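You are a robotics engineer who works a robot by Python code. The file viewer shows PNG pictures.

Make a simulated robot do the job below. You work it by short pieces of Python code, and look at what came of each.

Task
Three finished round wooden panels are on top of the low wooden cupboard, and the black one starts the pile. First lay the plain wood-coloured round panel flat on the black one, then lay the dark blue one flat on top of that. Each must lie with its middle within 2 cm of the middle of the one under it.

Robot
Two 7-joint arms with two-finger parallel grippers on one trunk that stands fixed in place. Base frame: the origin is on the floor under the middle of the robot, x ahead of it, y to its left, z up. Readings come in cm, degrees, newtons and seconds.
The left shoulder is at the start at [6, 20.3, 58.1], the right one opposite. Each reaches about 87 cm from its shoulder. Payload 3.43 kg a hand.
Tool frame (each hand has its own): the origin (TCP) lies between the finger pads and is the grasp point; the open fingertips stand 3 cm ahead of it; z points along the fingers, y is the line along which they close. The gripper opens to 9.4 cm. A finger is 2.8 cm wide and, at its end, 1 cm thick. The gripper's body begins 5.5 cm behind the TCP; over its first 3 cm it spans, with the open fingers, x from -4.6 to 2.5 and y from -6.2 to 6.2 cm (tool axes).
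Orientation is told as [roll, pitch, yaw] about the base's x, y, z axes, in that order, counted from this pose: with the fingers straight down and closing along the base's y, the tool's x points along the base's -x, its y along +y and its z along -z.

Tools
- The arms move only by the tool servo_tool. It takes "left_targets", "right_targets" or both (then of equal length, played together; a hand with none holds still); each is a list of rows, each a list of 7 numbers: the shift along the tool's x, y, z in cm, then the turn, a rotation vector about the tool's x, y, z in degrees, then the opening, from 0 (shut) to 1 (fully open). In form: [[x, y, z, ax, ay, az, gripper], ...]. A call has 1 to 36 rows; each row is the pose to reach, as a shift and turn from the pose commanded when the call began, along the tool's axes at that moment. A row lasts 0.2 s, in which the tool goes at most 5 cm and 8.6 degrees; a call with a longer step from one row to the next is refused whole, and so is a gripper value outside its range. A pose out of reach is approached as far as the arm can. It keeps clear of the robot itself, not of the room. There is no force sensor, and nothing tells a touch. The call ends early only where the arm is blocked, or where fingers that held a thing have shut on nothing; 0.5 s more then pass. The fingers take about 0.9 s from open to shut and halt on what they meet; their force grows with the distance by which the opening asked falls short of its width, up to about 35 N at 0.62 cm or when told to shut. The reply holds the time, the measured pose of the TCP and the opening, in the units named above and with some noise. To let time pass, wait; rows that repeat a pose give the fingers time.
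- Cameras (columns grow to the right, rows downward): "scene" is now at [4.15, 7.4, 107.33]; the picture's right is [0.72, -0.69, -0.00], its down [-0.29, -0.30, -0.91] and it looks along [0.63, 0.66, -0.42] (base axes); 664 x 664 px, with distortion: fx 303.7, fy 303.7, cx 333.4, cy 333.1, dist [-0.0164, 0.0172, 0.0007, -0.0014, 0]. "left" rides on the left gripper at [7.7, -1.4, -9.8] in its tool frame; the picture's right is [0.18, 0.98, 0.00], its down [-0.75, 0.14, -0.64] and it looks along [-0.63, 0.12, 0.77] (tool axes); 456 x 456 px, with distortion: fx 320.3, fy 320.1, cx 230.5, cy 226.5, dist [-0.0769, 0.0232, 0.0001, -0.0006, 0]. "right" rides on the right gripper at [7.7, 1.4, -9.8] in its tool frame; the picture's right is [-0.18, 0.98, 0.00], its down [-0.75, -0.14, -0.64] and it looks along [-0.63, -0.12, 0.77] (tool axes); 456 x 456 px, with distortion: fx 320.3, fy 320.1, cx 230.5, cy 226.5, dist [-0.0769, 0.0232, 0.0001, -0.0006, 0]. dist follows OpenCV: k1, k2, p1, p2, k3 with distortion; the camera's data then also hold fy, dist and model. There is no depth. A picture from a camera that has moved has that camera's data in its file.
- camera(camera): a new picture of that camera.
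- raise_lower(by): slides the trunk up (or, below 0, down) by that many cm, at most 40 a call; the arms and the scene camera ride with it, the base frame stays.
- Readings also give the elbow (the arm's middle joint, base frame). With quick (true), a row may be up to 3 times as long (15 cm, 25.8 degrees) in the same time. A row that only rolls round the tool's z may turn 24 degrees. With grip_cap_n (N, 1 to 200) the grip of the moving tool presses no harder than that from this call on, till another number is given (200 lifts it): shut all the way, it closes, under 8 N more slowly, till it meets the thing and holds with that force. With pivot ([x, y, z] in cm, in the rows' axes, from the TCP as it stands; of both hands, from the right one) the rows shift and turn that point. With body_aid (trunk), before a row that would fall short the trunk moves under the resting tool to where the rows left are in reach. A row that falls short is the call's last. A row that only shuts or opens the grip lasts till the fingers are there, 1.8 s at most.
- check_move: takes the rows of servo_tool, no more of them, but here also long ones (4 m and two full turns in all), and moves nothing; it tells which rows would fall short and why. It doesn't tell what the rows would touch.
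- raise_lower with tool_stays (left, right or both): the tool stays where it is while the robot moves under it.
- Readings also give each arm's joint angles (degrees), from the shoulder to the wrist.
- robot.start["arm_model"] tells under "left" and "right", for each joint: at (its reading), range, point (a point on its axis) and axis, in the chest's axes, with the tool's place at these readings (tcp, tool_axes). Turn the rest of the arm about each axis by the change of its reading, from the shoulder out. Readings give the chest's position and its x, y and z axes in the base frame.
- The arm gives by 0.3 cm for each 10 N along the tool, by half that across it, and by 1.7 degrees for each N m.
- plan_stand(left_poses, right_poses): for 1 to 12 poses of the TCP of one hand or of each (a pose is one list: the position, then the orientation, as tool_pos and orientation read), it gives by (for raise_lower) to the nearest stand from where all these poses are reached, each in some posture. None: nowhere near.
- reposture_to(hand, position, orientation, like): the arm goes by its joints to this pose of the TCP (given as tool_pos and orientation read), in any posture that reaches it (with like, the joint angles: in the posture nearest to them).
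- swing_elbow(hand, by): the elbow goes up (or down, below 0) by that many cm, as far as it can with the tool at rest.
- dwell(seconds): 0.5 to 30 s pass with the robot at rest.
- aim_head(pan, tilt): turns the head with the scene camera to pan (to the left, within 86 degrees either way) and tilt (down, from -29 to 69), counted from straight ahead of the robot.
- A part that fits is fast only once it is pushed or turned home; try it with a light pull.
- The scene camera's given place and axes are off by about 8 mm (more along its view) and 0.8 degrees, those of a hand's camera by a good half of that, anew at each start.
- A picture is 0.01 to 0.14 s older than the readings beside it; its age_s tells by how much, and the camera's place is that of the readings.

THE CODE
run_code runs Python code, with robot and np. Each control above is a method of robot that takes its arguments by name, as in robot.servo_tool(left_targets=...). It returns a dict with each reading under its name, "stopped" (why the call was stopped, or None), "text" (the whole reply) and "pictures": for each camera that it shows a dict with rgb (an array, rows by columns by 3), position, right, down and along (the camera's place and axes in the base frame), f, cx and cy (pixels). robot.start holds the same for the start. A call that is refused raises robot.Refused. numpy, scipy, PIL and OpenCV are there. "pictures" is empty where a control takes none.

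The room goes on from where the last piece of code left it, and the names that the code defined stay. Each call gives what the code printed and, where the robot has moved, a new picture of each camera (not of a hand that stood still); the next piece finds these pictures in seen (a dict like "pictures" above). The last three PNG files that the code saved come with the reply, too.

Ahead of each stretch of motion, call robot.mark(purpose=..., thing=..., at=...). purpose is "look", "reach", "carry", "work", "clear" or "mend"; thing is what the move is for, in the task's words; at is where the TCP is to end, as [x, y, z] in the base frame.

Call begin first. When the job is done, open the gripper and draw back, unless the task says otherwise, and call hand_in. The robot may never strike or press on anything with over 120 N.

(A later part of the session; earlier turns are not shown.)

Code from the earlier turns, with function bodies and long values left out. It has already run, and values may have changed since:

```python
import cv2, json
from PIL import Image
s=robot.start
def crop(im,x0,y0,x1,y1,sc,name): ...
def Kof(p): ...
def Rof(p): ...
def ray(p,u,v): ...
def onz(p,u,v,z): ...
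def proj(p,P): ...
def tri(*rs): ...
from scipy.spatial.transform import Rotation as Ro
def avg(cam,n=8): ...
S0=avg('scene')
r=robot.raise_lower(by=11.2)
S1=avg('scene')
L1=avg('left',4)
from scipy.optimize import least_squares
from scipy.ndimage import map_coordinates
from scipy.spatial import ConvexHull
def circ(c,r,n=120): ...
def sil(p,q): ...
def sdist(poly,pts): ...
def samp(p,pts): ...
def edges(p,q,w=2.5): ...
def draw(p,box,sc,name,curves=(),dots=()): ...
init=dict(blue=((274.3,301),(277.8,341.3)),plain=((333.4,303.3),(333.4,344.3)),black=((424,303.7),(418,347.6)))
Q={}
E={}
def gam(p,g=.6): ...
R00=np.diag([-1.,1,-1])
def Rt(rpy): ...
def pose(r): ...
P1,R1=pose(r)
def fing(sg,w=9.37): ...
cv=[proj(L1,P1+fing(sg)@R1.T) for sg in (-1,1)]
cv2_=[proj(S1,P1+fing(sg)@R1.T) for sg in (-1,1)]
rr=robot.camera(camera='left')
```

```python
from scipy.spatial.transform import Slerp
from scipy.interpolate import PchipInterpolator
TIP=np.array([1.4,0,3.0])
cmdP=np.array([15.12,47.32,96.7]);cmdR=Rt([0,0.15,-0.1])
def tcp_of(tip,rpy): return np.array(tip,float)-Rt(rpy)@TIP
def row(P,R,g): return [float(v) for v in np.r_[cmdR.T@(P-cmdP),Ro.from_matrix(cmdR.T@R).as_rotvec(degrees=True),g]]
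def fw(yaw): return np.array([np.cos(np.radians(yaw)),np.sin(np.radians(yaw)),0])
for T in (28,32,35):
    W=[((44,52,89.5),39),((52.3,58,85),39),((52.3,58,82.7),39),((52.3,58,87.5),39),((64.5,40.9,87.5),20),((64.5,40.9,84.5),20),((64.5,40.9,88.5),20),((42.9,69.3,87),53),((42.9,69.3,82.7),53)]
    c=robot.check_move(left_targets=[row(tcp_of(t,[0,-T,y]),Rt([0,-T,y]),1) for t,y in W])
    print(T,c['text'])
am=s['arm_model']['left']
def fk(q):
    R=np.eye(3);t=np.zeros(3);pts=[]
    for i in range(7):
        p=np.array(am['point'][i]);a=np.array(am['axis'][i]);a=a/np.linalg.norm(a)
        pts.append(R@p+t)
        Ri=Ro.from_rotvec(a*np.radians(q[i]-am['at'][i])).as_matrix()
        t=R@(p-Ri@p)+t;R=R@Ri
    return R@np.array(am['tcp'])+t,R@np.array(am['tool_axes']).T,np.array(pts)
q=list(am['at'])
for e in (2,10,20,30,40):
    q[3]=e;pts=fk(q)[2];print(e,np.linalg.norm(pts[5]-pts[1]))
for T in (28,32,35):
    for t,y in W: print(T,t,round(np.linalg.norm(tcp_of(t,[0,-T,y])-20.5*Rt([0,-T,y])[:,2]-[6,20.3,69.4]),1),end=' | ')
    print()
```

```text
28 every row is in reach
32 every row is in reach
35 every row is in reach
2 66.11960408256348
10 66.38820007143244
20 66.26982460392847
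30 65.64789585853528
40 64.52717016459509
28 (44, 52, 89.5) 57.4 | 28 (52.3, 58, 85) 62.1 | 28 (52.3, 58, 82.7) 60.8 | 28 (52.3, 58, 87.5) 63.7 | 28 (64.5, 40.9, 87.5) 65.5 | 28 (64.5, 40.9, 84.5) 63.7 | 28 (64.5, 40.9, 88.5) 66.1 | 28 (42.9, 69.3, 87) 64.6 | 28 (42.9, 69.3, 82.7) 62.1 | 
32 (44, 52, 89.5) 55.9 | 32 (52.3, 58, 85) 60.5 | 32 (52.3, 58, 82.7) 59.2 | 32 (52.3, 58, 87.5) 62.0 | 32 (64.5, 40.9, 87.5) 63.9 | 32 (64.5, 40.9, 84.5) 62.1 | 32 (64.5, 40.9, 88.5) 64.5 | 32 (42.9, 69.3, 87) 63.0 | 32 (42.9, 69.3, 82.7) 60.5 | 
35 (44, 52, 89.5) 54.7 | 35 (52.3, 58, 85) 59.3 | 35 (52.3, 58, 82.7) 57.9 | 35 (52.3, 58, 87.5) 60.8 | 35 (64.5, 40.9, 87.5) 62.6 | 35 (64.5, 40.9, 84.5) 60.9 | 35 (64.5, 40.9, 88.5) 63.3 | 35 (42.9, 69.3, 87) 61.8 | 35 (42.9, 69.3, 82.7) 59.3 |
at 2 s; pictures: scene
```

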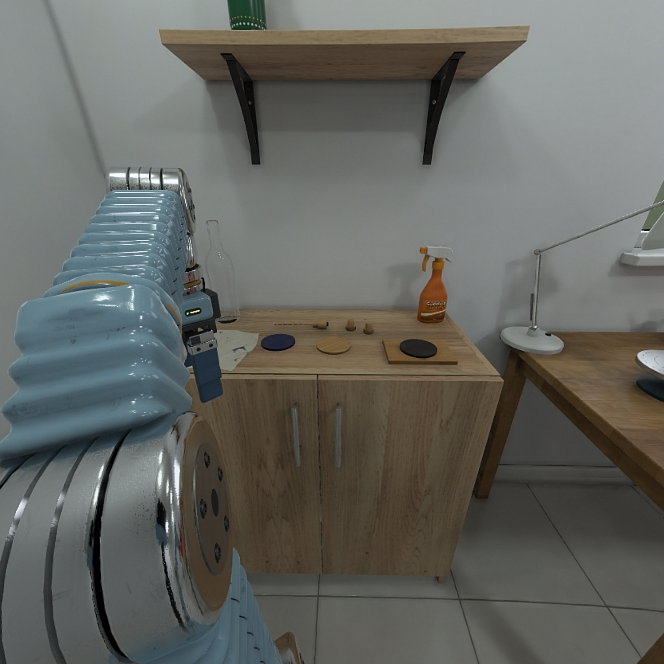

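```python
T=32
def plan(wps,n,g=1.0,us=None):
    """wps: list of (tip,rpy); smooth path of the fingertip point, eased at both ends"""
    tips=np.array([cmdP+cmdR@TIP]+[w[0] for w in wps],float)
    e0=Ro.from_matrix(cmdR@R00).as_euler('xyz',degrees=True)
    es=np.array([e0]+[w[1] for w in wps],float)
    if us is None:
        d=np.r_[0,np.cumsum(np.linalg.norm(np.diff(tips,axis=0),axis=1)+1e-3)];us=d/d[-1]
    fp=PchipInterpolator(us,tips);fe=PchipInterpolator(us,es)
    out=[]
    for i in range(1,n+1):
        u=.5-.5*np.cos(np.pi*i/n)
        out.append((tcp_of(fp(u),fe(u)),Rt(fe(u)),g if np.isscalar(g) else g[i-1]))
    return out
def go(ps,**kw):
    global cmdP,cmdR,last
    last=robot.servo_tool(left_targets=[row(*p) for p in ps],**kw)
    cmdP,cmdR=ps[-1][0],ps[-1][1]
    P,R=pose(last)
    print('stopped',last['stopped'],'t',last['time'],'cmd',cmdP,'meas',P,last['left_orientation'],'tip',P+R@TIP,'w',last['left_gripper_width'],last['left_joint angles'],'elbow',last['left_elbow'],'chest',last['chest position'])
    return last
ps=plan([((43.5,52.3,90.5),[0,-T,39])],12)
robot.mark(purpose="reach",thing="plain wood-coloured round panel",at=[float(v) for v in ps[-1][0]])
r2=go(ps)
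L2=avg('left',6);S2=avg('scene',4)
draw(gam(L2,.8),(0,0,456,330),3,'c1.png',[sil(L2,q) for q in Q.values()])
```

```text
stopped None t 4.8 cmd [43.19 52.05 93.79] meas [43.22 52.17 93.79] [-0.2, -32.2, 38.9] tip [43.55 52.42 90.51] w 9.37 [80.3, -8.2, 52.4, 75.9, -16.1, 67.5, 9.1] elbow [8.38, 29.12, 102.46] chest [0.09, -0.04, 69.31]
at 5 s; pictures: scene, left, c1.png
```

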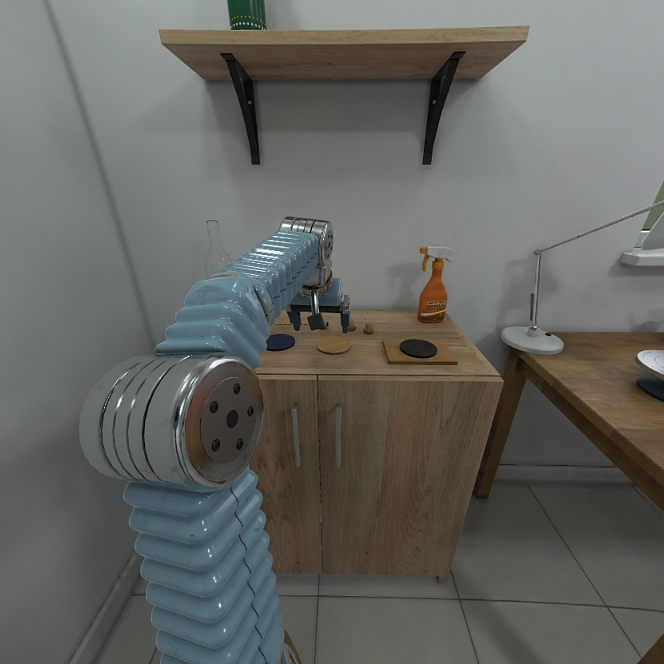

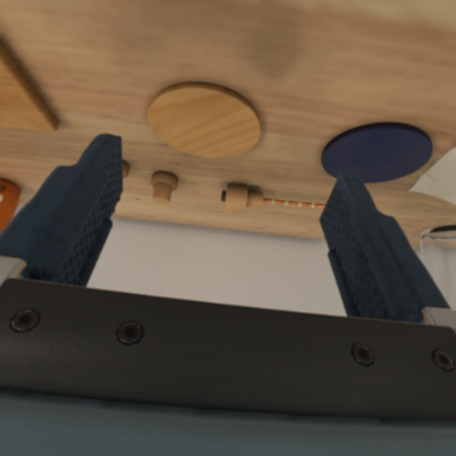

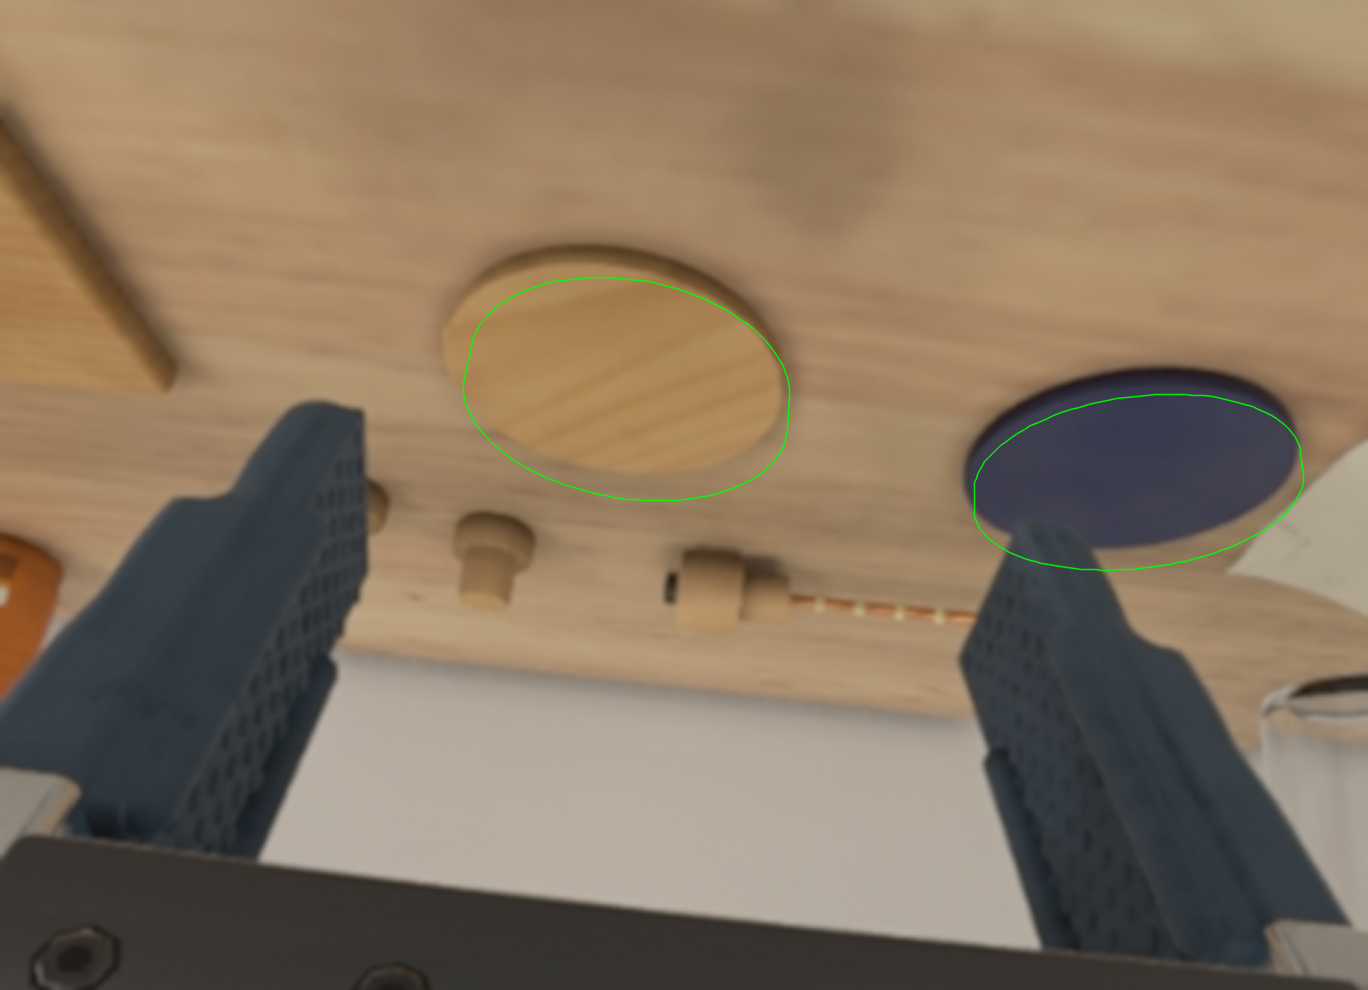

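```python
def edges2(p,q,w=3.,mode='plain'):
    P=sil(p,q);Tn=np.roll(P,-1,0)-np.roll(P,1,0);Tn/=np.linalg.norm(Tn,axis=1)[:,None];N=np.c_[Tn[:,1],-Tn[:,0]]
    ss=np.arange(-w-1,w+1.01,.1)
    C=np.mean([samp(p,P[:,None]+ss[None,:,None]*N[:,None]+k*Tn[:,None]) for k in (-1.5,0,1.5)],0)
    F=C[...,2]-0.62*C[...,0] if mode=='plain' else C[...,2]-0.68*C[...,0]
    if mode=='plain': F=C[...,2]/(C[...,0]+1)
    g=(F[:,20:]-F[:,:-20])*(1 if mode=='plain' else -1);i=g.argmax(1)
    return P+ss[i+10][:,None]*N,g.max(1)
fmask=np.zeros((456,456),np.uint8)
cv2.fillPoly(fmask,[np.array([(121,135),(104,132),(95,137),(76,165),(56,165),(0,235),(0,455),(455,455),(455,315),(395,217),(378,210),(360,177),(340,172),(319,219),(345,316),(87,288),(112,224),(122,190)],np.int32)],1)
fmask=cv2.dilate(fmask,np.ones((11,11),np.uint8))
def free(e): 
    i=e.round().astype(int);ok=(i.min(1)>3)&(i.max(1)<452);i=np.clip(i,0,455);return ok&(fmask[i[:,1],i[:,0]]==0)
def fit1(p,q,mode,ws=(5,3,2)):
    q=np.array(q,float)
    for w in ws:
        e,g=edges2(p,q,w,mode);e=e[free(e)]
        res=least_squares(lambda x:sdist(sil(p,np.r_[x,q[3:]]),e),q[:3],loss='soft_l1',f_scale=.4);q[:3]=res.x
    print(mode,q,np.std(res.fun));return q,e
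qp,ep=fit1(L2,np.r_[onz(L2,204,122,82.5),4.43,.6],'plain')
qb,eb=fit1(L2,np.r_[onz(L2,376,156,82.5),4.43,.6],'blue')
draw(gam(L2,.8),(135,65,445,200),5,'c1.png',[sil(L2,qp),sil(L2,qb)],[ep,eb])
P2,R2=pose(r2)
draw(gam(S2),(270,270,400,360),10,'c2.png',[proj(S2,P2+fing(sg)@R2.T) for sg in (-1,1)])
draw(gam(L2,.8),(135,65,275,175),10,'c3.png')
```

```text
plain [51.97 57.21 82.91  4.43  0.6 ] 0.5177941308934534
blue [43.08 69.43 82.37  4.43  0.6 ] 0.5981528704201153
at 5 s; pictures: c1.png, c2.png, c3.png
```

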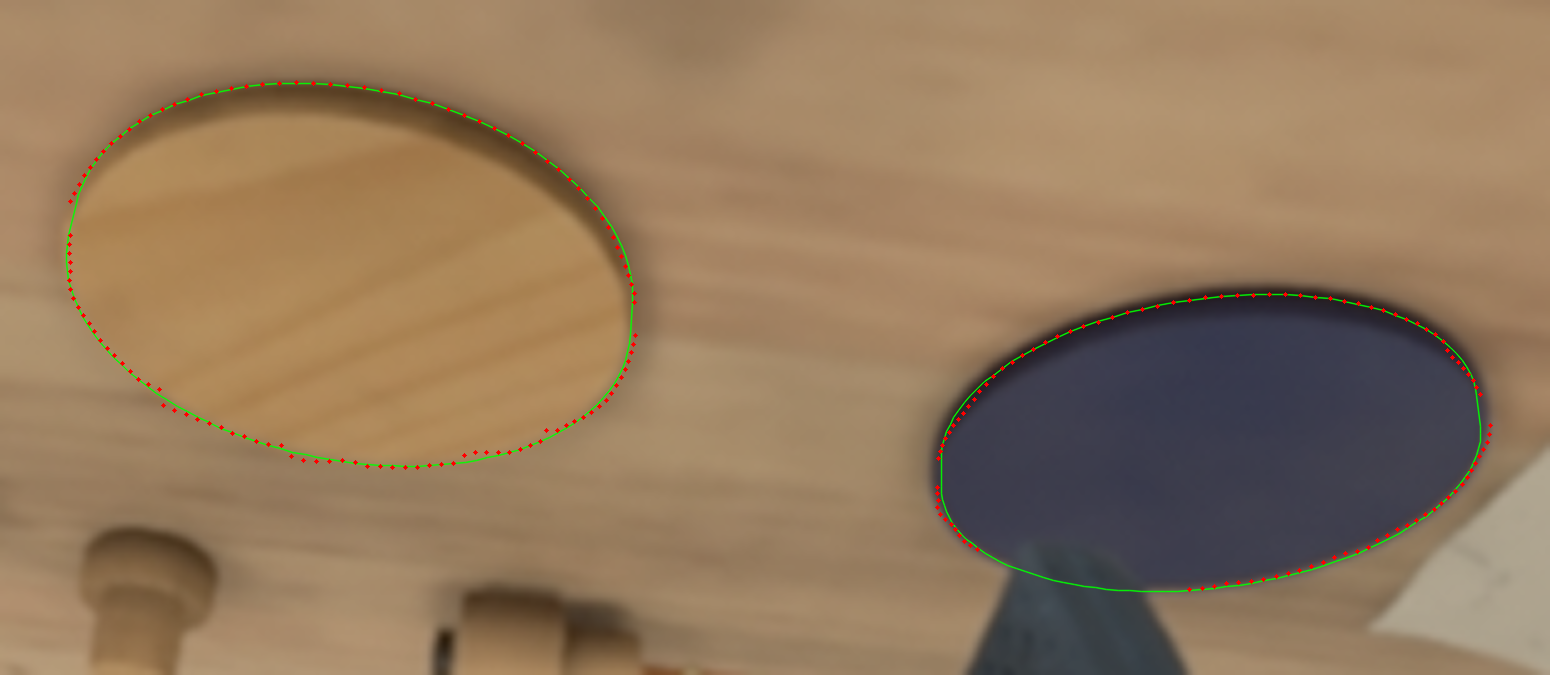

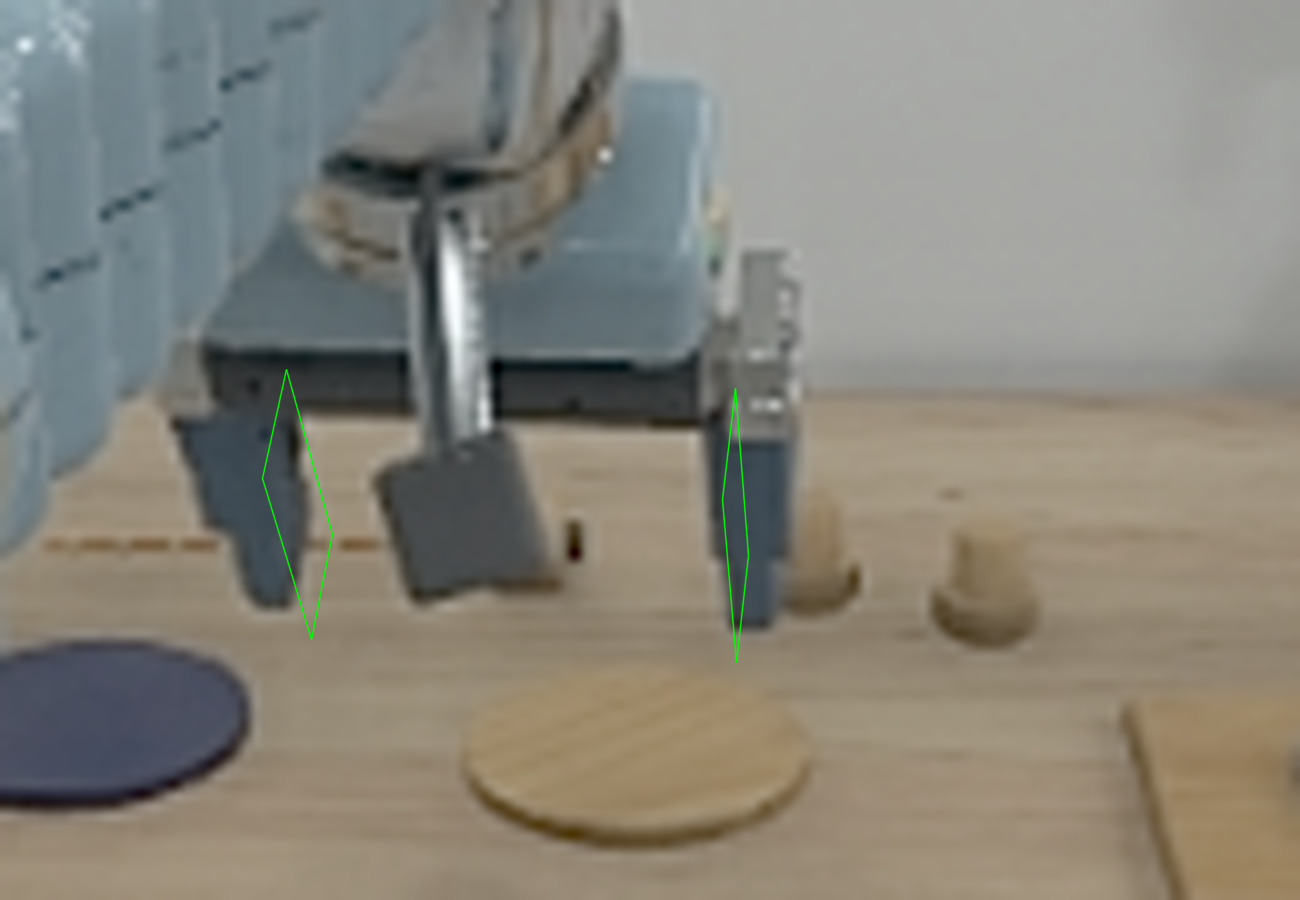

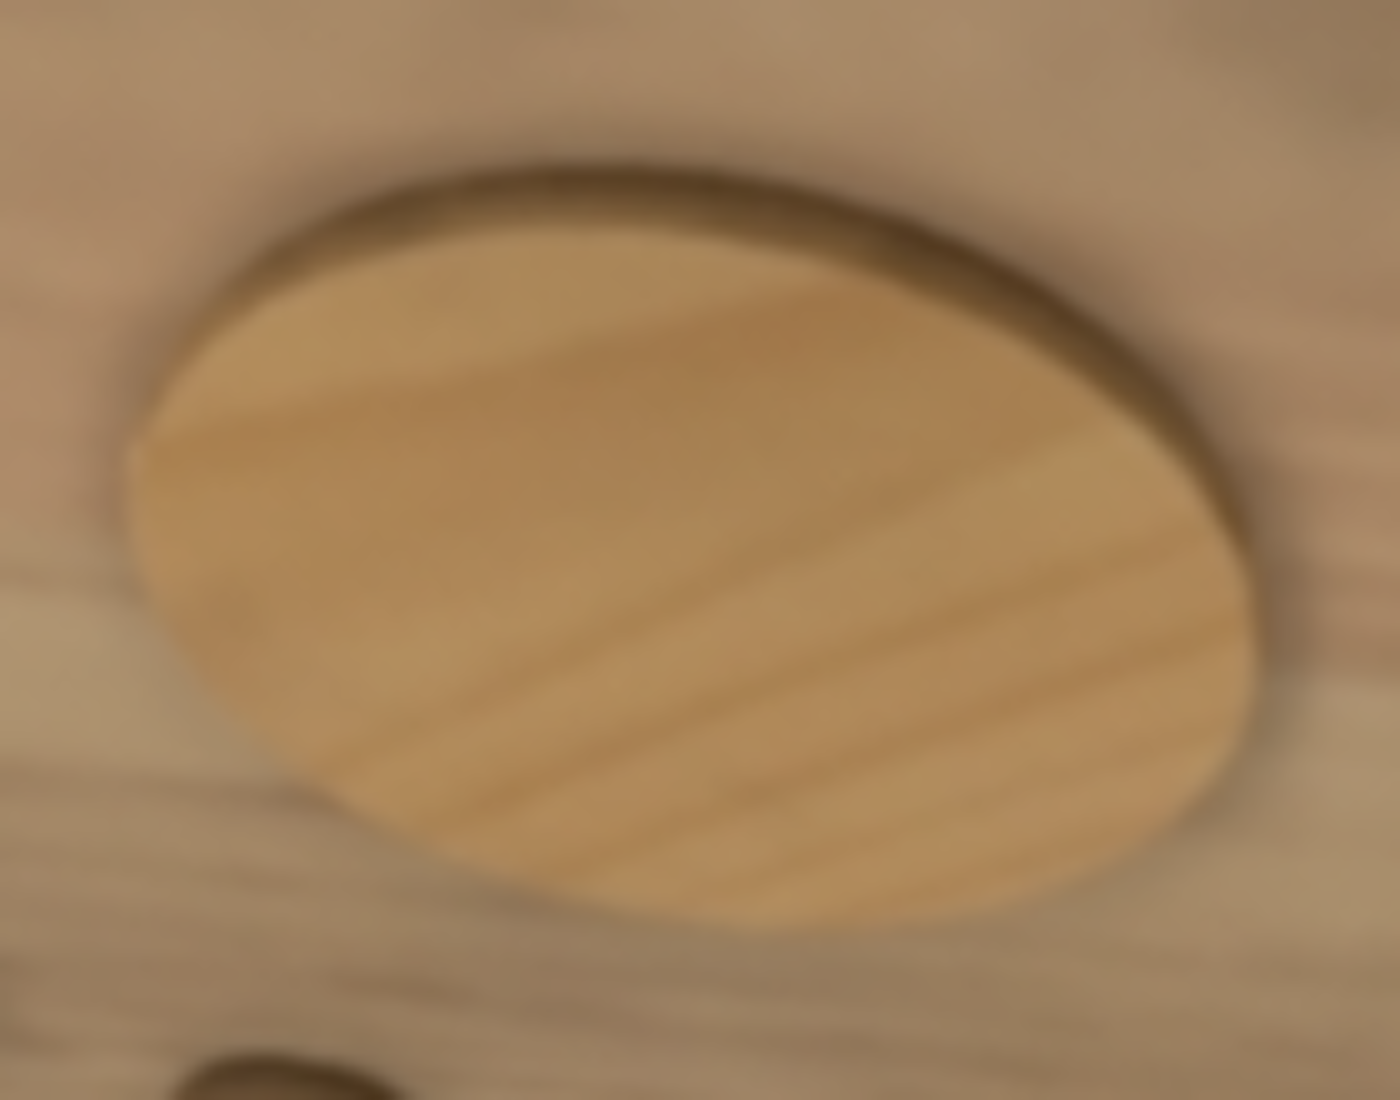

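```python
ps=plan([(np.array([52.1,57.3,84.4])-1.5*fw(39),[0,-T,39])],6)
robot.mark(purpose="reach",thing="plain wood-coloured round panel",at=[float(v) for v in ps[-1][0]])
r3=go(ps)
L3=avg('left',6);S3=avg('scene',4)
qp3,ep3=fit1(L3,qp,'plain',(10,6,3,2))
draw(gam(L3,.8),(0,0,456,330),3,'c1.png',[sil(L3,qp3),sil(L3,qb)],[ep3])
P3,R3=pose(r3)
draw(gam(S3),(270,280,400,370),10,'c2.png',[proj(S3,P3+fing(sg)@R3.T) for sg in (-1,1)])
for p,(P,R) in ((L1,(P1,R1)),(L2,(P2,R2)),(L3,(P3,R3))): print(R.T@(p['position']-P),(R.T@Rof(p)).T.ravel().round(4).tolist())
print([robot.camera(camera='left')['pictures']['left']['position'] for i in range(3)])
```

```text
stopped None t 6.6 cmd [50.62 56.1  87.69] meas [50.53 56.32 87.69] [-0.2, -32.2, 38.9] tip [50.86 56.57 84.41] w 9.37 [68.0, 13.8, 59.7, 69.2, -44.9, 68.9, 24.7] elbow [12.7, 39.29, 97.27] chest [0.1, -0.01, 69.31]
plain [51.96 57.31 82.73  4.43  0.6 ] 0.4281450164881469
[ 7.63 -1.31 -9.8 ] [0.1859, 0.9826, 0.0014, -0.7527, 0.1433, -0.6425, -0.6317, 0.1185, 0.7662]
[ 7.72 -1.46 -9.7 ] [0.1861, 0.9825, -0.0032, -0.754, 0.1407, -0.6418, -0.63, 0.1218, 0.7669]
[ 7.72 -1.37 -9.65] [0.1856, 0.9826, -0.0023, -0.7542, 0.141, -0.6414, -0.63, 0.1207, 0.7673]
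[array([42.28, 47.95, 91.75]), array([42.28, 47.95, 91.75]), array([42.28, 47.95, 91.75])]
at 7 s; pictures: scene, left, c1.png, c2.png
```

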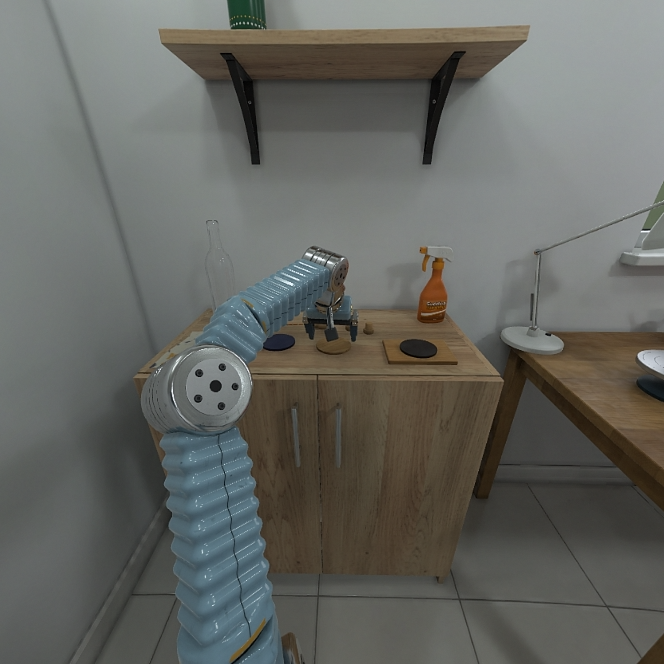

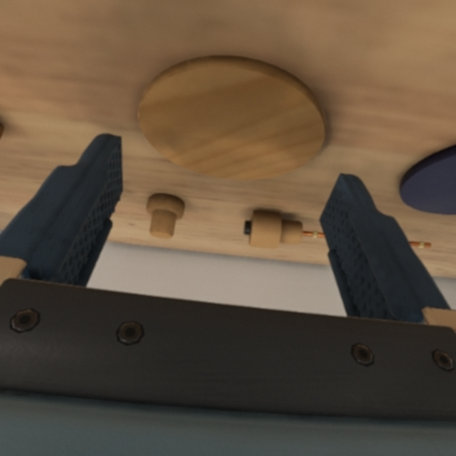

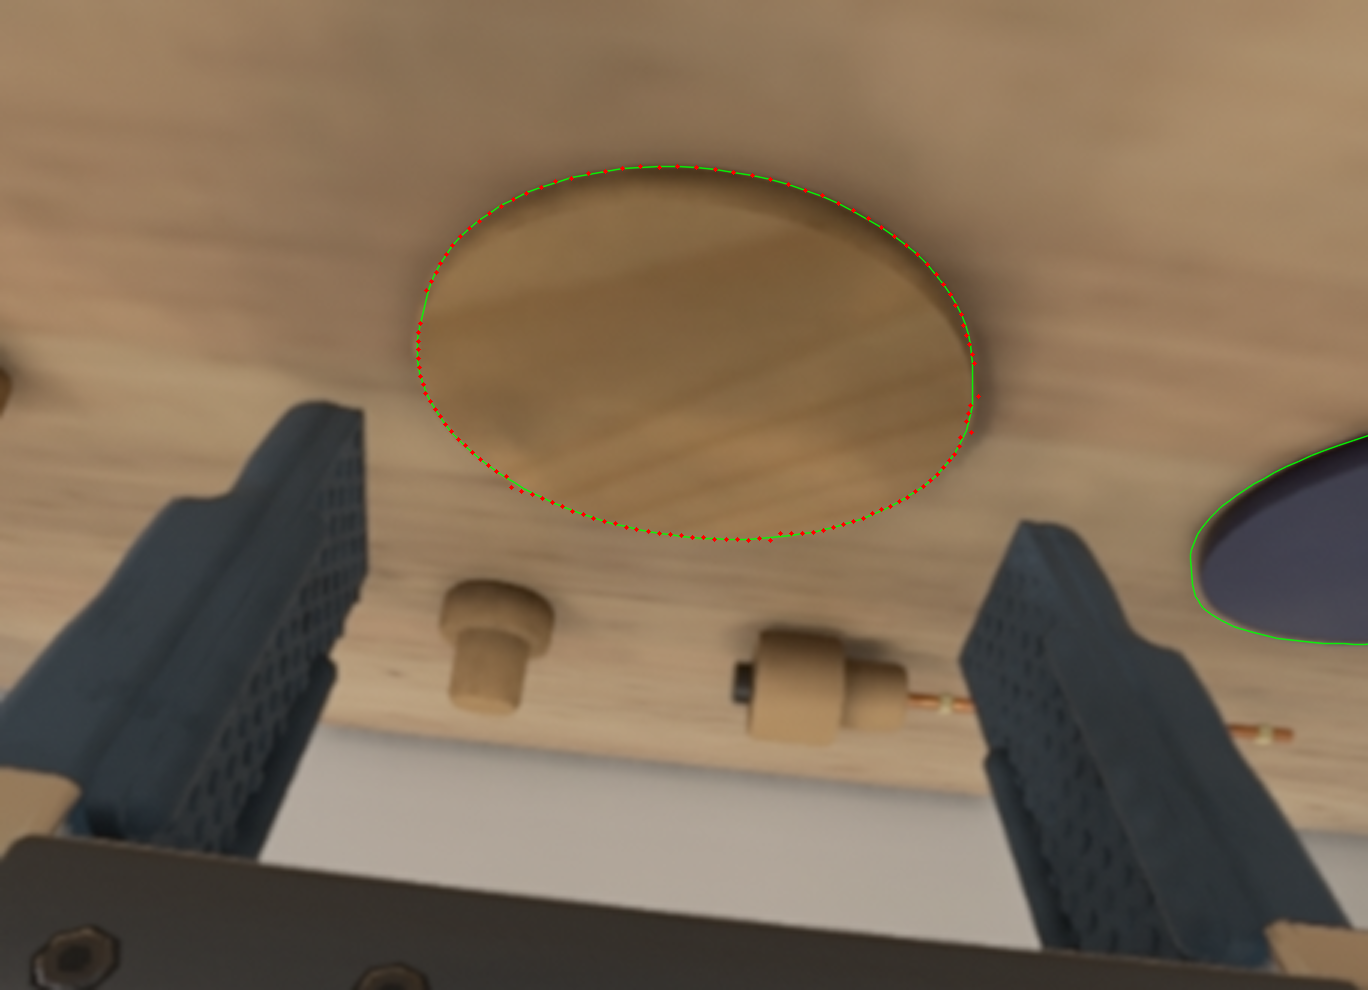

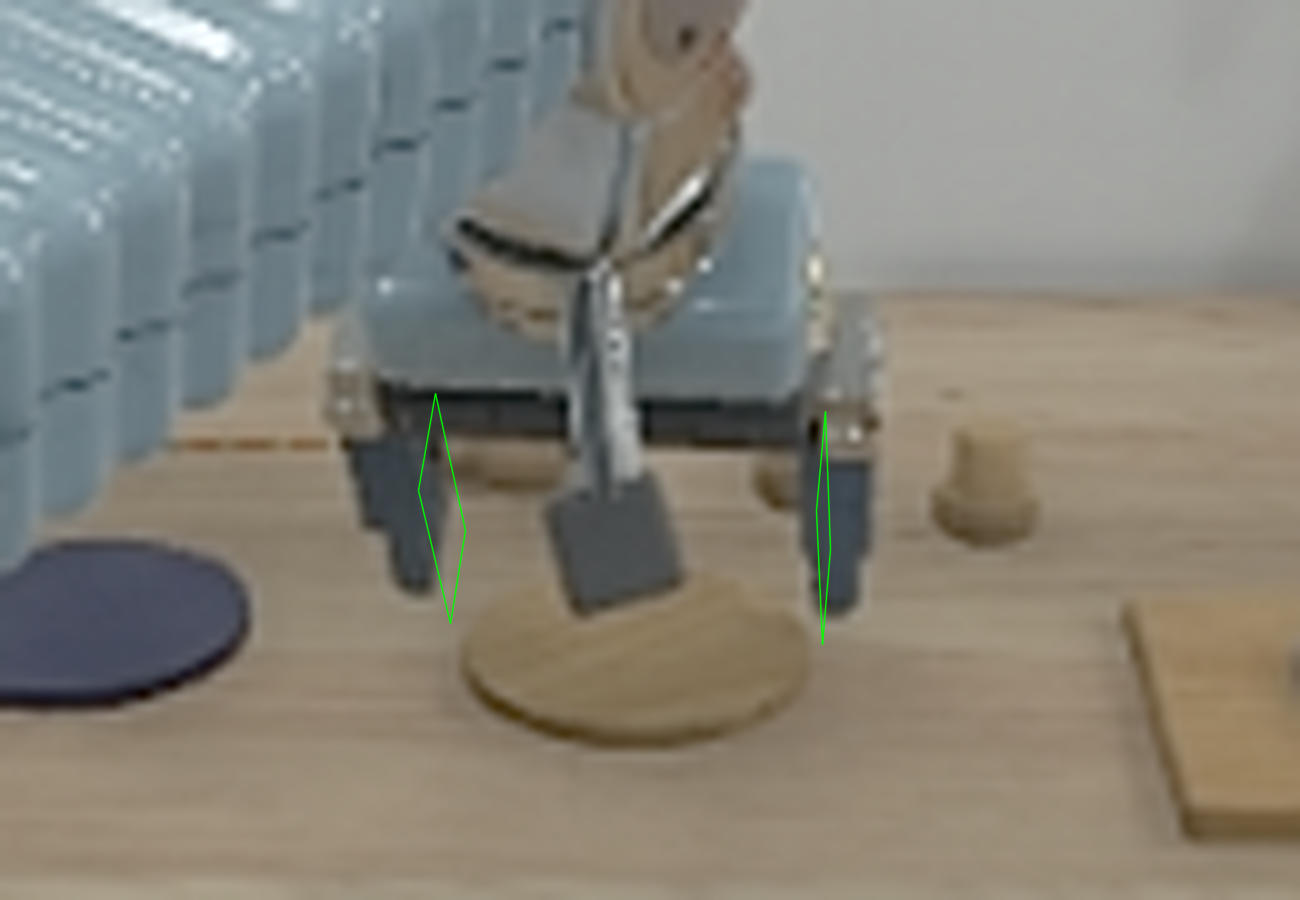

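```python
def edges3(p,q,w=3.):
    P=sil(p,q);Tn=np.roll(P,-1,0)-np.roll(P,1,0);Tn/=np.linalg.norm(Tn,axis=1)[:,None];N=np.c_[Tn[:,1],-Tn[:,0]]
    ss=np.arange(-w-1,w+1.01,.1)
    C=np.mean([samp(p,P[:,None]+ss[None,:,None]*N[:,None]+k*Tn[:,None]) for k in (-1,0,1)],0)
    F=C[...,0];g=(F[:,20:]-F[:,:-20]);i=g.argmax(1)
    return P+ss[i+10][:,None]*N
eb2=edges3(L2,qb);eb2=eb2[free(eb2)];eb3=edges3(L3,qb,5);eb3=eb3[free(eb3)]
CAMT=np.array([7.7,-1.38,-9.77]);CAMR=Ro.from_matrix(np.array([0.1858,0.9826,-0.001,-0.7536,0.1417,-0.642,-0.6305,0.12,0.7668]).reshape(3,3).T).as_matrix()
def toolof(p):
    R=Ro.from_matrix(Rof(p)).as_matrix()@CAMR.T;return p['position']-R@CAMT,R
def adj(p,d):
    R=Ro.from_matrix(Rof(p)).as_matrix();q=dict(p);q['position']=p['position']+R@d[:3]
    R=R@Ro.from_rotvec(d[3:6],degrees=True).as_matrix();q['right'],q['down'],q['along']=R.T;return q
views=dict(S0=S0,S1=S1,S2=S2,S3=S3,L1=L1,L2=L2,L3=L3)
pts=[({'L1':(221.6,240.4),'S1':(293.5,407)},1),({'L1':(223.4,168.3),'S1':(298,466.3)},1),({'L1':(164.2,269.9),'S1':(338.2,407.3)},1),({'L1':(179.3,196.3),'S1':(337.8,466.5)},1),({'L1':(209.2,298.7),'S1':(317,379.5)},.7),
({'L2':(56.3,130),'S2':(382.5,339.7)},.7),({'L2':(137.3,198.7),'L3':(123.3,221),'S2':(364.5,318.9)},.5),({'L3':(431,244.7),'S2':(274,324)},.7),({'L2':(223,195.7),'L3':(247,227.3),'S2':(326.9,323.5)},.7)]
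fobs=[('L3','L3',(1,-1),(120.6,136.0),.6),('L3','L3',(-1,-1),(122,190.3),.8),('L3','L3',(1,1),(339.8,172.7),.6),('L3','L3',(-1,1),(319,219.4),.8),
('S2','L2',(1,1),(298.5,330.2),.6),('S2','L2',(1,-1),(342.3,332.5),.6),('S3','L3',(1,1),(312.6,338.8),.6),('S3','L3',(1,-1),(351,340.9),.6)]
eobs=[('S0','blue',E['blue'][0],1.),('S1','blue',E['blue'][1],1.),('S0','black',E['black'][0],1.),('S1','black',E['black'][1],1.),('L2','blue',eb2,1.5),('L3','blue',eb3,2.),('L2','plain',ep,1.5),('L3','plain',ep3,1.5)]
def BA(fs=(.1,.1,.15)):
    names=list(views)
    X0=[tri(*[ray(views[k],*v) for k,v in o.items()])[0] for o,_ in pts]
    x0=np.r_[np.zeros(12),1.4,9.37,3, 52,57.3,43,69.4,64.5,40.9,82.8,84.2,4.43,4.43,.6,np.zeros(6*len(names)),np.ravel(X0)]
    def un(x):
        V={k:adj(views[k],x[26+6*i:32+6*i]) for i,k in enumerate(names)}
        C={k:adj(V[k],x[:6] if k[0]=='L' else x[6:12]) for k in names}
        D=dict(plain=np.r_[x[15:17],x[21],x[23],x[25]],blue=np.r_[x[17:19],x[21],x[24],x[25]],black=np.r_[x[19:21],x[22],x[24],x[25]])
        return V,C,D
    def f(x):
        V,C,D=un(x);X=x[26+6*len(names):].reshape(-1,3)
        o=[x[:3]/.3,x[3:6]/.3,x[6:9]/[.45,.45,.7],x[9:12]/.5,(x[12:15]-[1.4,9.37,3])/fs,[(x[23]-x[24])/.05]]
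        for i,k in enumerate(names): o.append(x[26+6*i:32+6*i]/([.04]*3+[.07]*3 if k[0]=='L' else [.03]*3+[.03]*3))
        for (ob,sg),Xi in zip(pts,X):
            for k,v in ob.items(): o.append((proj(C[k],Xi)[0]-v)/sg)
        for k,h,(a,b),v,sg in fobs:
            P,R=toolof(V[h]);o.append((proj(C[k],P+R@[a*x[12],b*x[13]/2,x[14]])[0]-v)/sg)
        for k,n,e,sg in eobs: o.append(sdist(sil(C[k],D[n]),e)/sg)
        return np.concatenate(o)
    res=least_squares(f,x0,loss='soft_l1',f_scale=2,max_nfev=15)
    sd=np.sqrt(np.diag(np.linalg.inv(res.jac.T@res.jac)))
    x=res.x;print('cost',res.cost,'hand',x[:6],'scene',x[6:12],'finger',x[12:15]);V,C,D=un(x);print(D);print('sd',sd[:26])
    return x,V,C,D
for fs in ((.1,.1,.15),(.05,.03,.05),(.2,.25,.3)):
    x,V,C,D=BA(fs)
    P,R=toolof(V['L3']);tip=P+R@[x[12],0,x[14]];d=D['plain'][:3]-tip
    print('tip',tip,'to panel top centre: fwd %.2f left %.2f up %.2f'%(d@fw(39),d@fw(129),d[2]))
```

```text
cost 45.60153986713782 hand [-0.07 -0.08  0.46  0.19  0.18  0.11] scene [-0.08  0.05  0.21 -0.53  0.34  0.17] finger [1.34 9.5  2.93]
{'plain': array([52.28, 57.56, 82.48,  4.44,  0.57]), 'blue': array([43.05, 68.9 , 82.48,  4.41,  0.57]), 'black': array([64.39, 40.32, 83.7 ,  4.41,  0.57])}
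sd [0.06 0.1  0.15 0.17 0.21 0.11 0.31 0.26 0.31 0.19 0.24 0.19 0.02 0.09
 0.14 0.13 0.12 0.11 0.16 0.3  0.24 0.14 0.21 0.03 0.02 0.03]
tip [50.9  56.61 84.4 ] to panel top centre: fwd 1.66 left -0.13 up -1.93
cost 47.611175595723935 hand [-0.06 -0.16  0.65  0.13  0.14  0.11] scene [-0.11  0.13  0.41 -0.5   0.36  0.21] finger [1.34 9.39 2.98]
{'plain': array([52.4 , 57.68, 82.36,  4.44,  0.57]), 'blue': array([43.18, 69.03, 82.36,  4.41,  0.57]), 'black': array([64.51, 40.43, 83.57,  4.41,  0.57])}
sd [0.06 0.06 0.07 0.16 0.21 0.11 0.31 0.25 0.29 0.19 0.24 0.19 0.02 0.03
 0.05 0.1  0.09 0.08 0.14 0.29 0.23 0.1  0.19 0.03 0.02 0.03]
tip [50.93 56.63 84.36] to panel top centre: fwd 1.80 left -0.11 up -2.00
cost 44.37161958159054 hand [-0.07 -0.05  0.31  0.23  0.17  0.11] scene [-0.04  0.01  0.07 -0.55  0.31  0.16] finger [1.35 9.6  2.92]
{'plain': array([52.18, 57.46, 82.54,  4.44,  0.56]), 'blue': array([42.96, 68.81, 82.54,  4.42,  0.56]), 'black': array([64.32, 40.23, 83.77,  4.42,  0.56])}
sd [0.06 0.14 0.18 0.17 0.21 0.11 0.31 0.27 0.32 0.2  0.24 0.19 0.03 0.12
 0.21 0.14 0.13 0.13 0.17 0.3  0.24 0.18 0.23 0.03 0.02 0.03]
tip [50.89 56.6  84.4 ] to panel top centre: fwd 1.55 left -0.14 up -1.86
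at 7 s; pictures: none, as the robot has not moved
```

```python
def ctip(): return cmdP+cmdR@TIP
x,V,C,D=BA();XH=x[:6].copy();XS=x[6:12].copy();FT=np.array([x[12],0,x[14]])
ps=plan([(ctip()+1.52*fw(39)-0.10*fw(129)+[0,0,-2.40],[0.15,-T,39])],5)
robot.mark(purpose="reach",thing="plain wood-coloured round panel",at=[float(v) for v in ps[-1][0]])
r4=go(ps)
L4=avg('left',6);S4=avg('scene',4)
def rel(Lp,q,yaw):
    P,R=toolof(Lp);tip=P+R@FT;d=q[:3]-tip
    print('tip',tip,'to panel top centre: fwd %.2f left %.2f up %.2f'%(d@fw(yaw),d@fw(yaw+90),d[2]));return d
c4=adj(L4,XH)
qp4,ep4=fit1(c4,D['plain'],'plain',(6,3,2));rel(L4,qp4,39)
draw(gam(L4,.7),(60,60,400,260),4,'c1.png',[],[ep4])
draw(gam(S4),(280,300,390,370),10,'c2.png')
```

```text
cost 45.60153986713782 hand [-0.07 -0.08  0.46  0.19  0.18  0.11] scene [-0.08  0.05  0.21 -0.53  0.34  0.17] finger [1.34 9.5  2.93]
{'plain': array([52.28, 57.56, 82.48,  4.44,  0.57]), 'blue': array([43.05, 68.9 , 82.48,  4.41,  0.57]), 'black': array([64.39, 40.32, 83.7 ,  4.41,  0.57])}
sd [0.06 0.1  0.15 0.17 0.21 0.11 0.31 0.26 0.31 0.19 0.24 0.19 0.02 0.09
 0.14 0.13 0.12 0.11 0.16 0.3  0.24 0.14 0.21 0.03 0.02 0.03]
stopped None t 8.5 cmd [51.87 56.98 85.29] meas [51.71 57.28 85.44] [-0.2, -32.2, 38.9] tip [52.04 57.53 82.16] w 9.37 [67.2, 17.1, 60.0, 69.5, -48.6, 67.5, 26.4] elbow [13.42, 40.53, 96.26] chest [0.11, -0.01, 69.23]
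plain [52.25 57.48 82.52  4.44  0.57] 0.32078730429532587
tip [52.12 57.42 82.16] to panel top centre: fwd 0.14 left -0.04 up 0.35
at 9 s; pictures: scene, left, c1.png, c2.png
```

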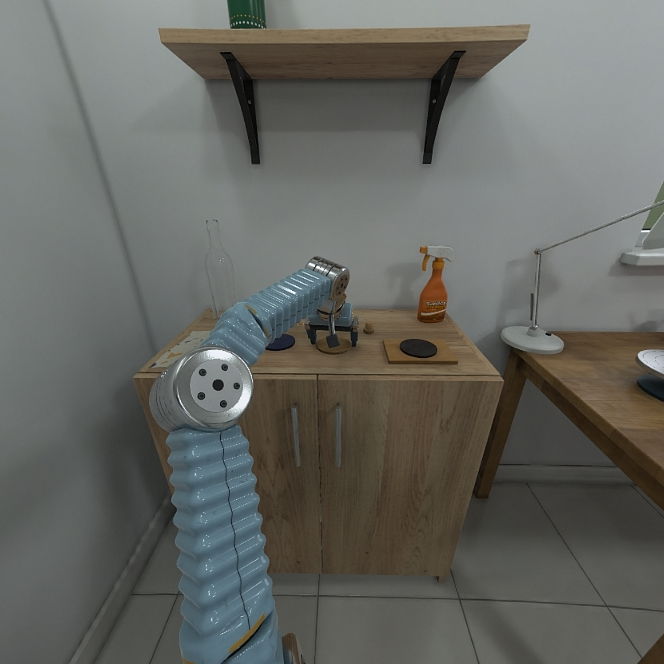

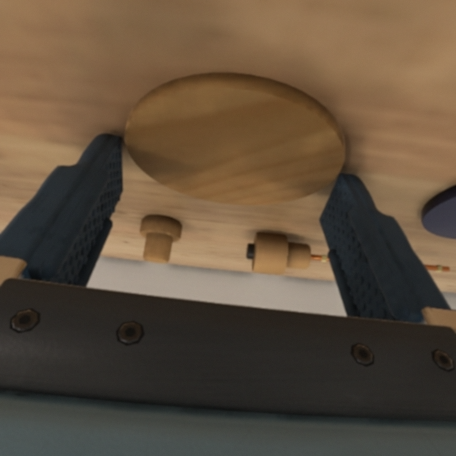

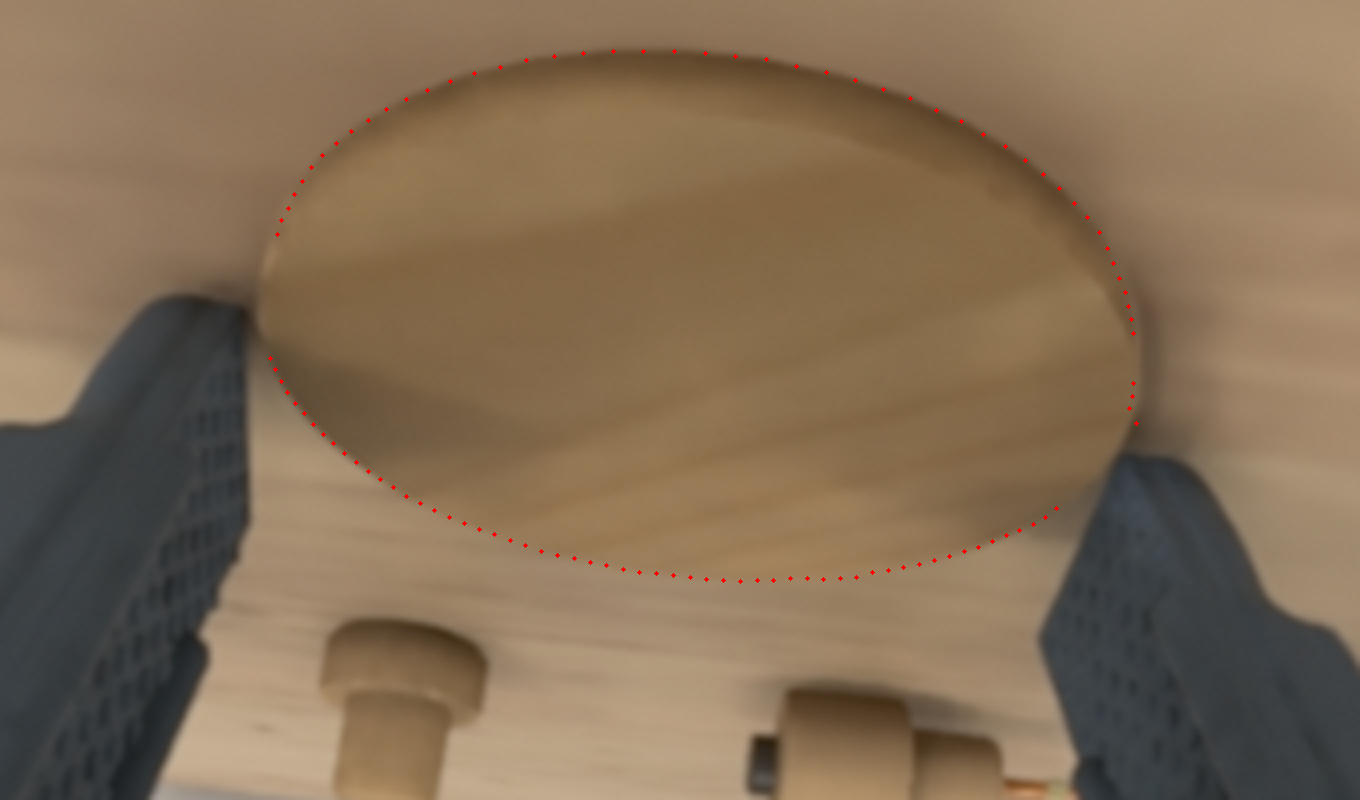

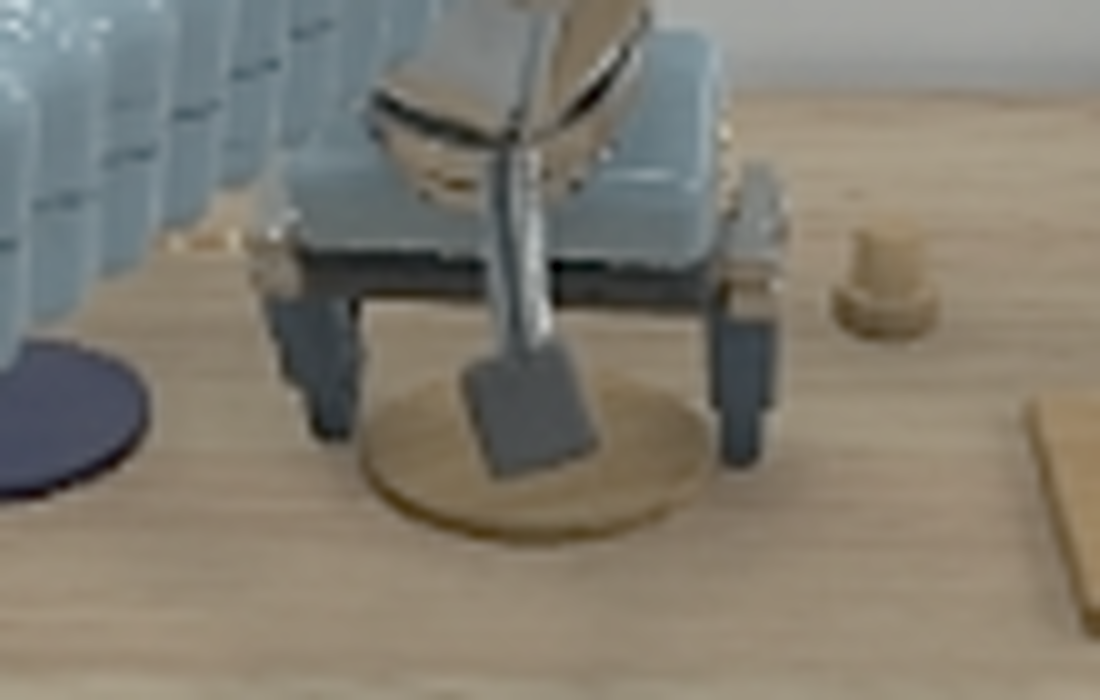

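```python
print([ (p['position'].tolist(),np.round(p['along'],4).tolist(),np.round(p['right'],4).tolist()) for p in (S2,S3,S4)])
robot.mark(purpose="reach",thing="plain wood-coloured round panel",at=[float(v) for v in cmdP])
r5=go([(cmdP,cmdR,0.0)],grip_cap_n=20)
L5=avg('left',6)
qp5,ep5=fit1(adj(L5,XH),qp4,'plain',(6,3,2));rel(L5,qp5,39)
draw(gam(L5,.7),(60,60,400,260),4,'c1.png',[],[ep5])
```

```text
[([4.22, 7.42, 118.59], [0.6253, 0.6569, -0.4213], [0.724, -0.6898, -0.001]), ([4.25, 7.46, 118.58], [0.6253, 0.6567, -0.4217], [0.724, -0.6898, -0.0008]), ([4.25, 7.47, 118.5], [0.6252, 0.6567, -0.4217], [0.724, -0.6898, -0.0008])]
stopped None t 9.7 cmd [51.87 56.98 85.29] meas [51.9  57.18 85.42] [0.1, -32.1, 38.9] tip [52.21 57.44 82.13] w 8.69 [66.6, 17.3, 59.8, 69.0, -48.9, 68.0, 26.4] elbow [13.56, 40.34, 96.23] chest [0.09, -0.02, 69.24]
plain [52.4  57.48 82.61  4.44  0.57] 0.37626395585476796
tip [52.18 57.31 82.39] to panel top centre: fwd 0.28 left -0.00 up 0.21
at 10 s; pictures: scene, left, c1.png
```

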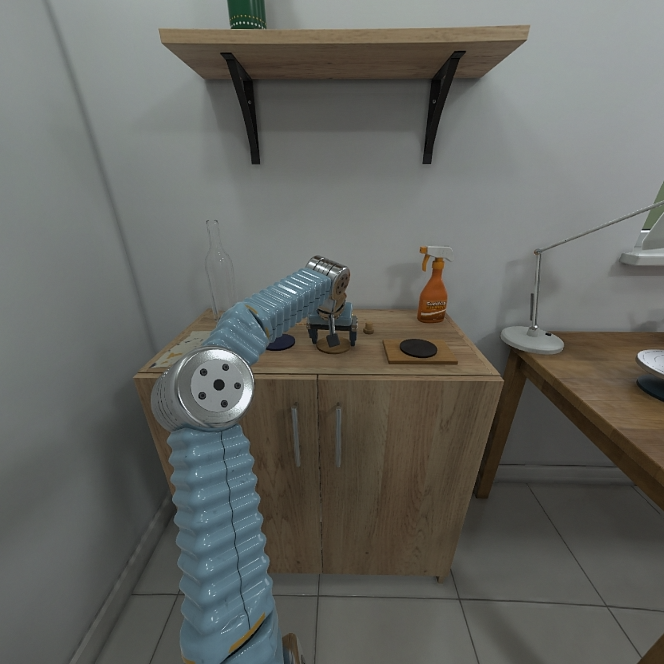

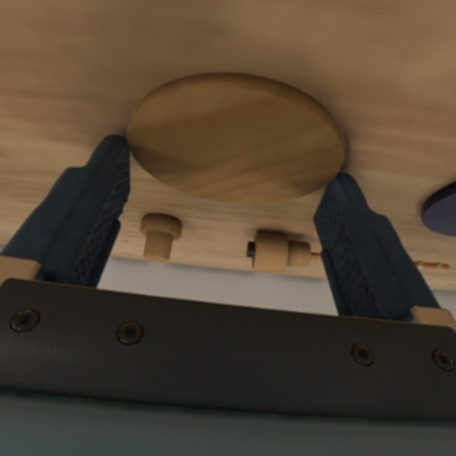

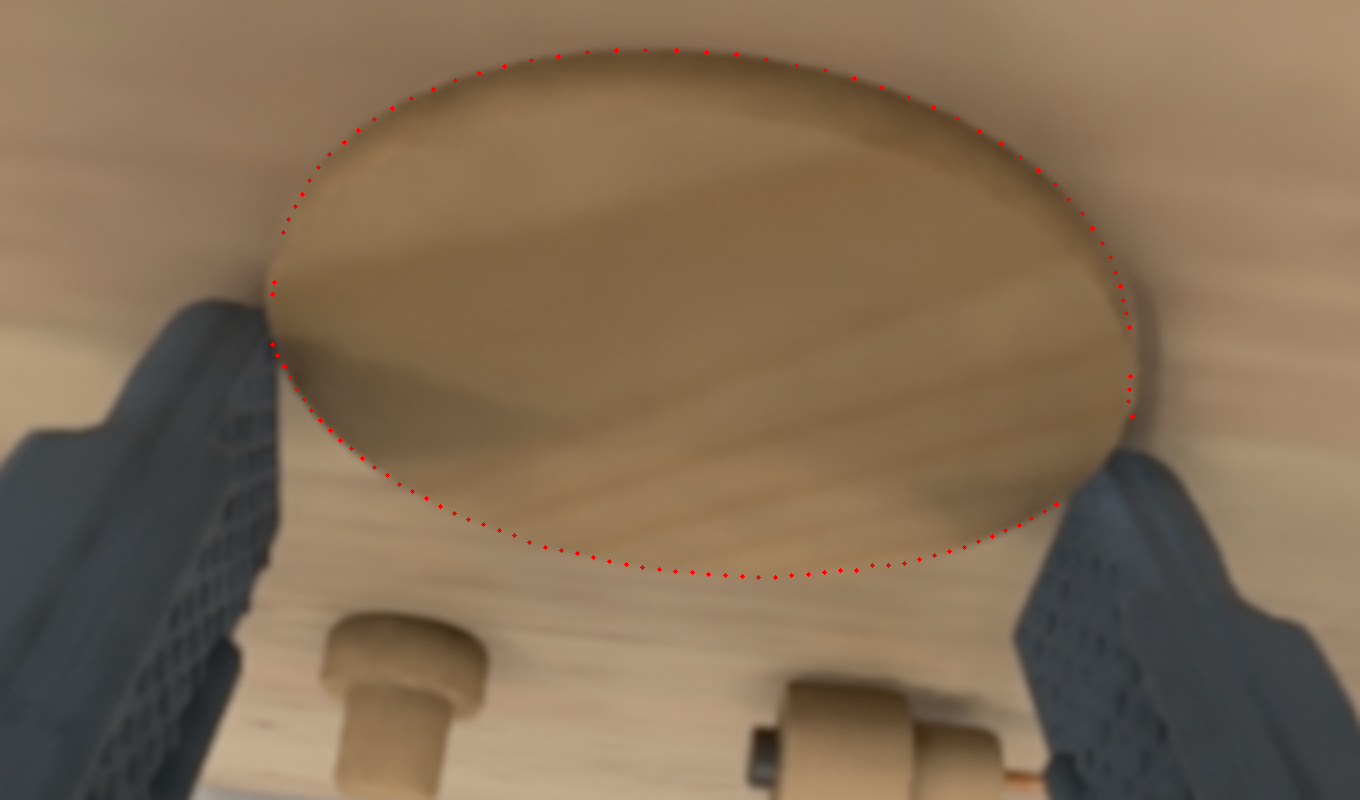

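```python
g_tip=ctip().copy()
ps=plan([(g_tip+[0.3,-0.4,3.4],[0.15,-T,39])],5,0.0)
robot.mark(purpose="carry",thing="plain wood-coloured round panel",at=[float(v) for v in ps[-1][0]])
r6=go(ps)
L6=avg('left',6);S6=avg('scene',4)
qp6,ep6=fit1(adj(L6,XH),qp5+[.3,-.4,3.2,0,0],'plain',(8,5,3,2));rel(L6,qp6,39)
draw(gam(L6,.7),(60,40,400,260),4,'c1.png',[],[ep5])
draw(gam(S6),(280,290,470,375),7,'c2.png')
```

```text
stopped None t 11.2 cmd [52.17 56.58 88.69] meas [52.05 56.8  88.81] [0.3, -31.8, 38.8] tip [52.34 57.06 85.52] w 8.69 [60.8, 18.6, 58.8, 61.3, -50.6, 74.8, 24.7] elbow [15.04, 40.46, 95.92] chest [0.11, -0.01, 69.24]
plain [52.69 57.22 85.83  4.44  0.57] 0.9126491646707703
tip [52.47 57.04 85.62] to panel top centre: fwd 0.29 left 0.01 up 0.21
at 11 s; pictures: scene, left, c1.png, c2.png
```

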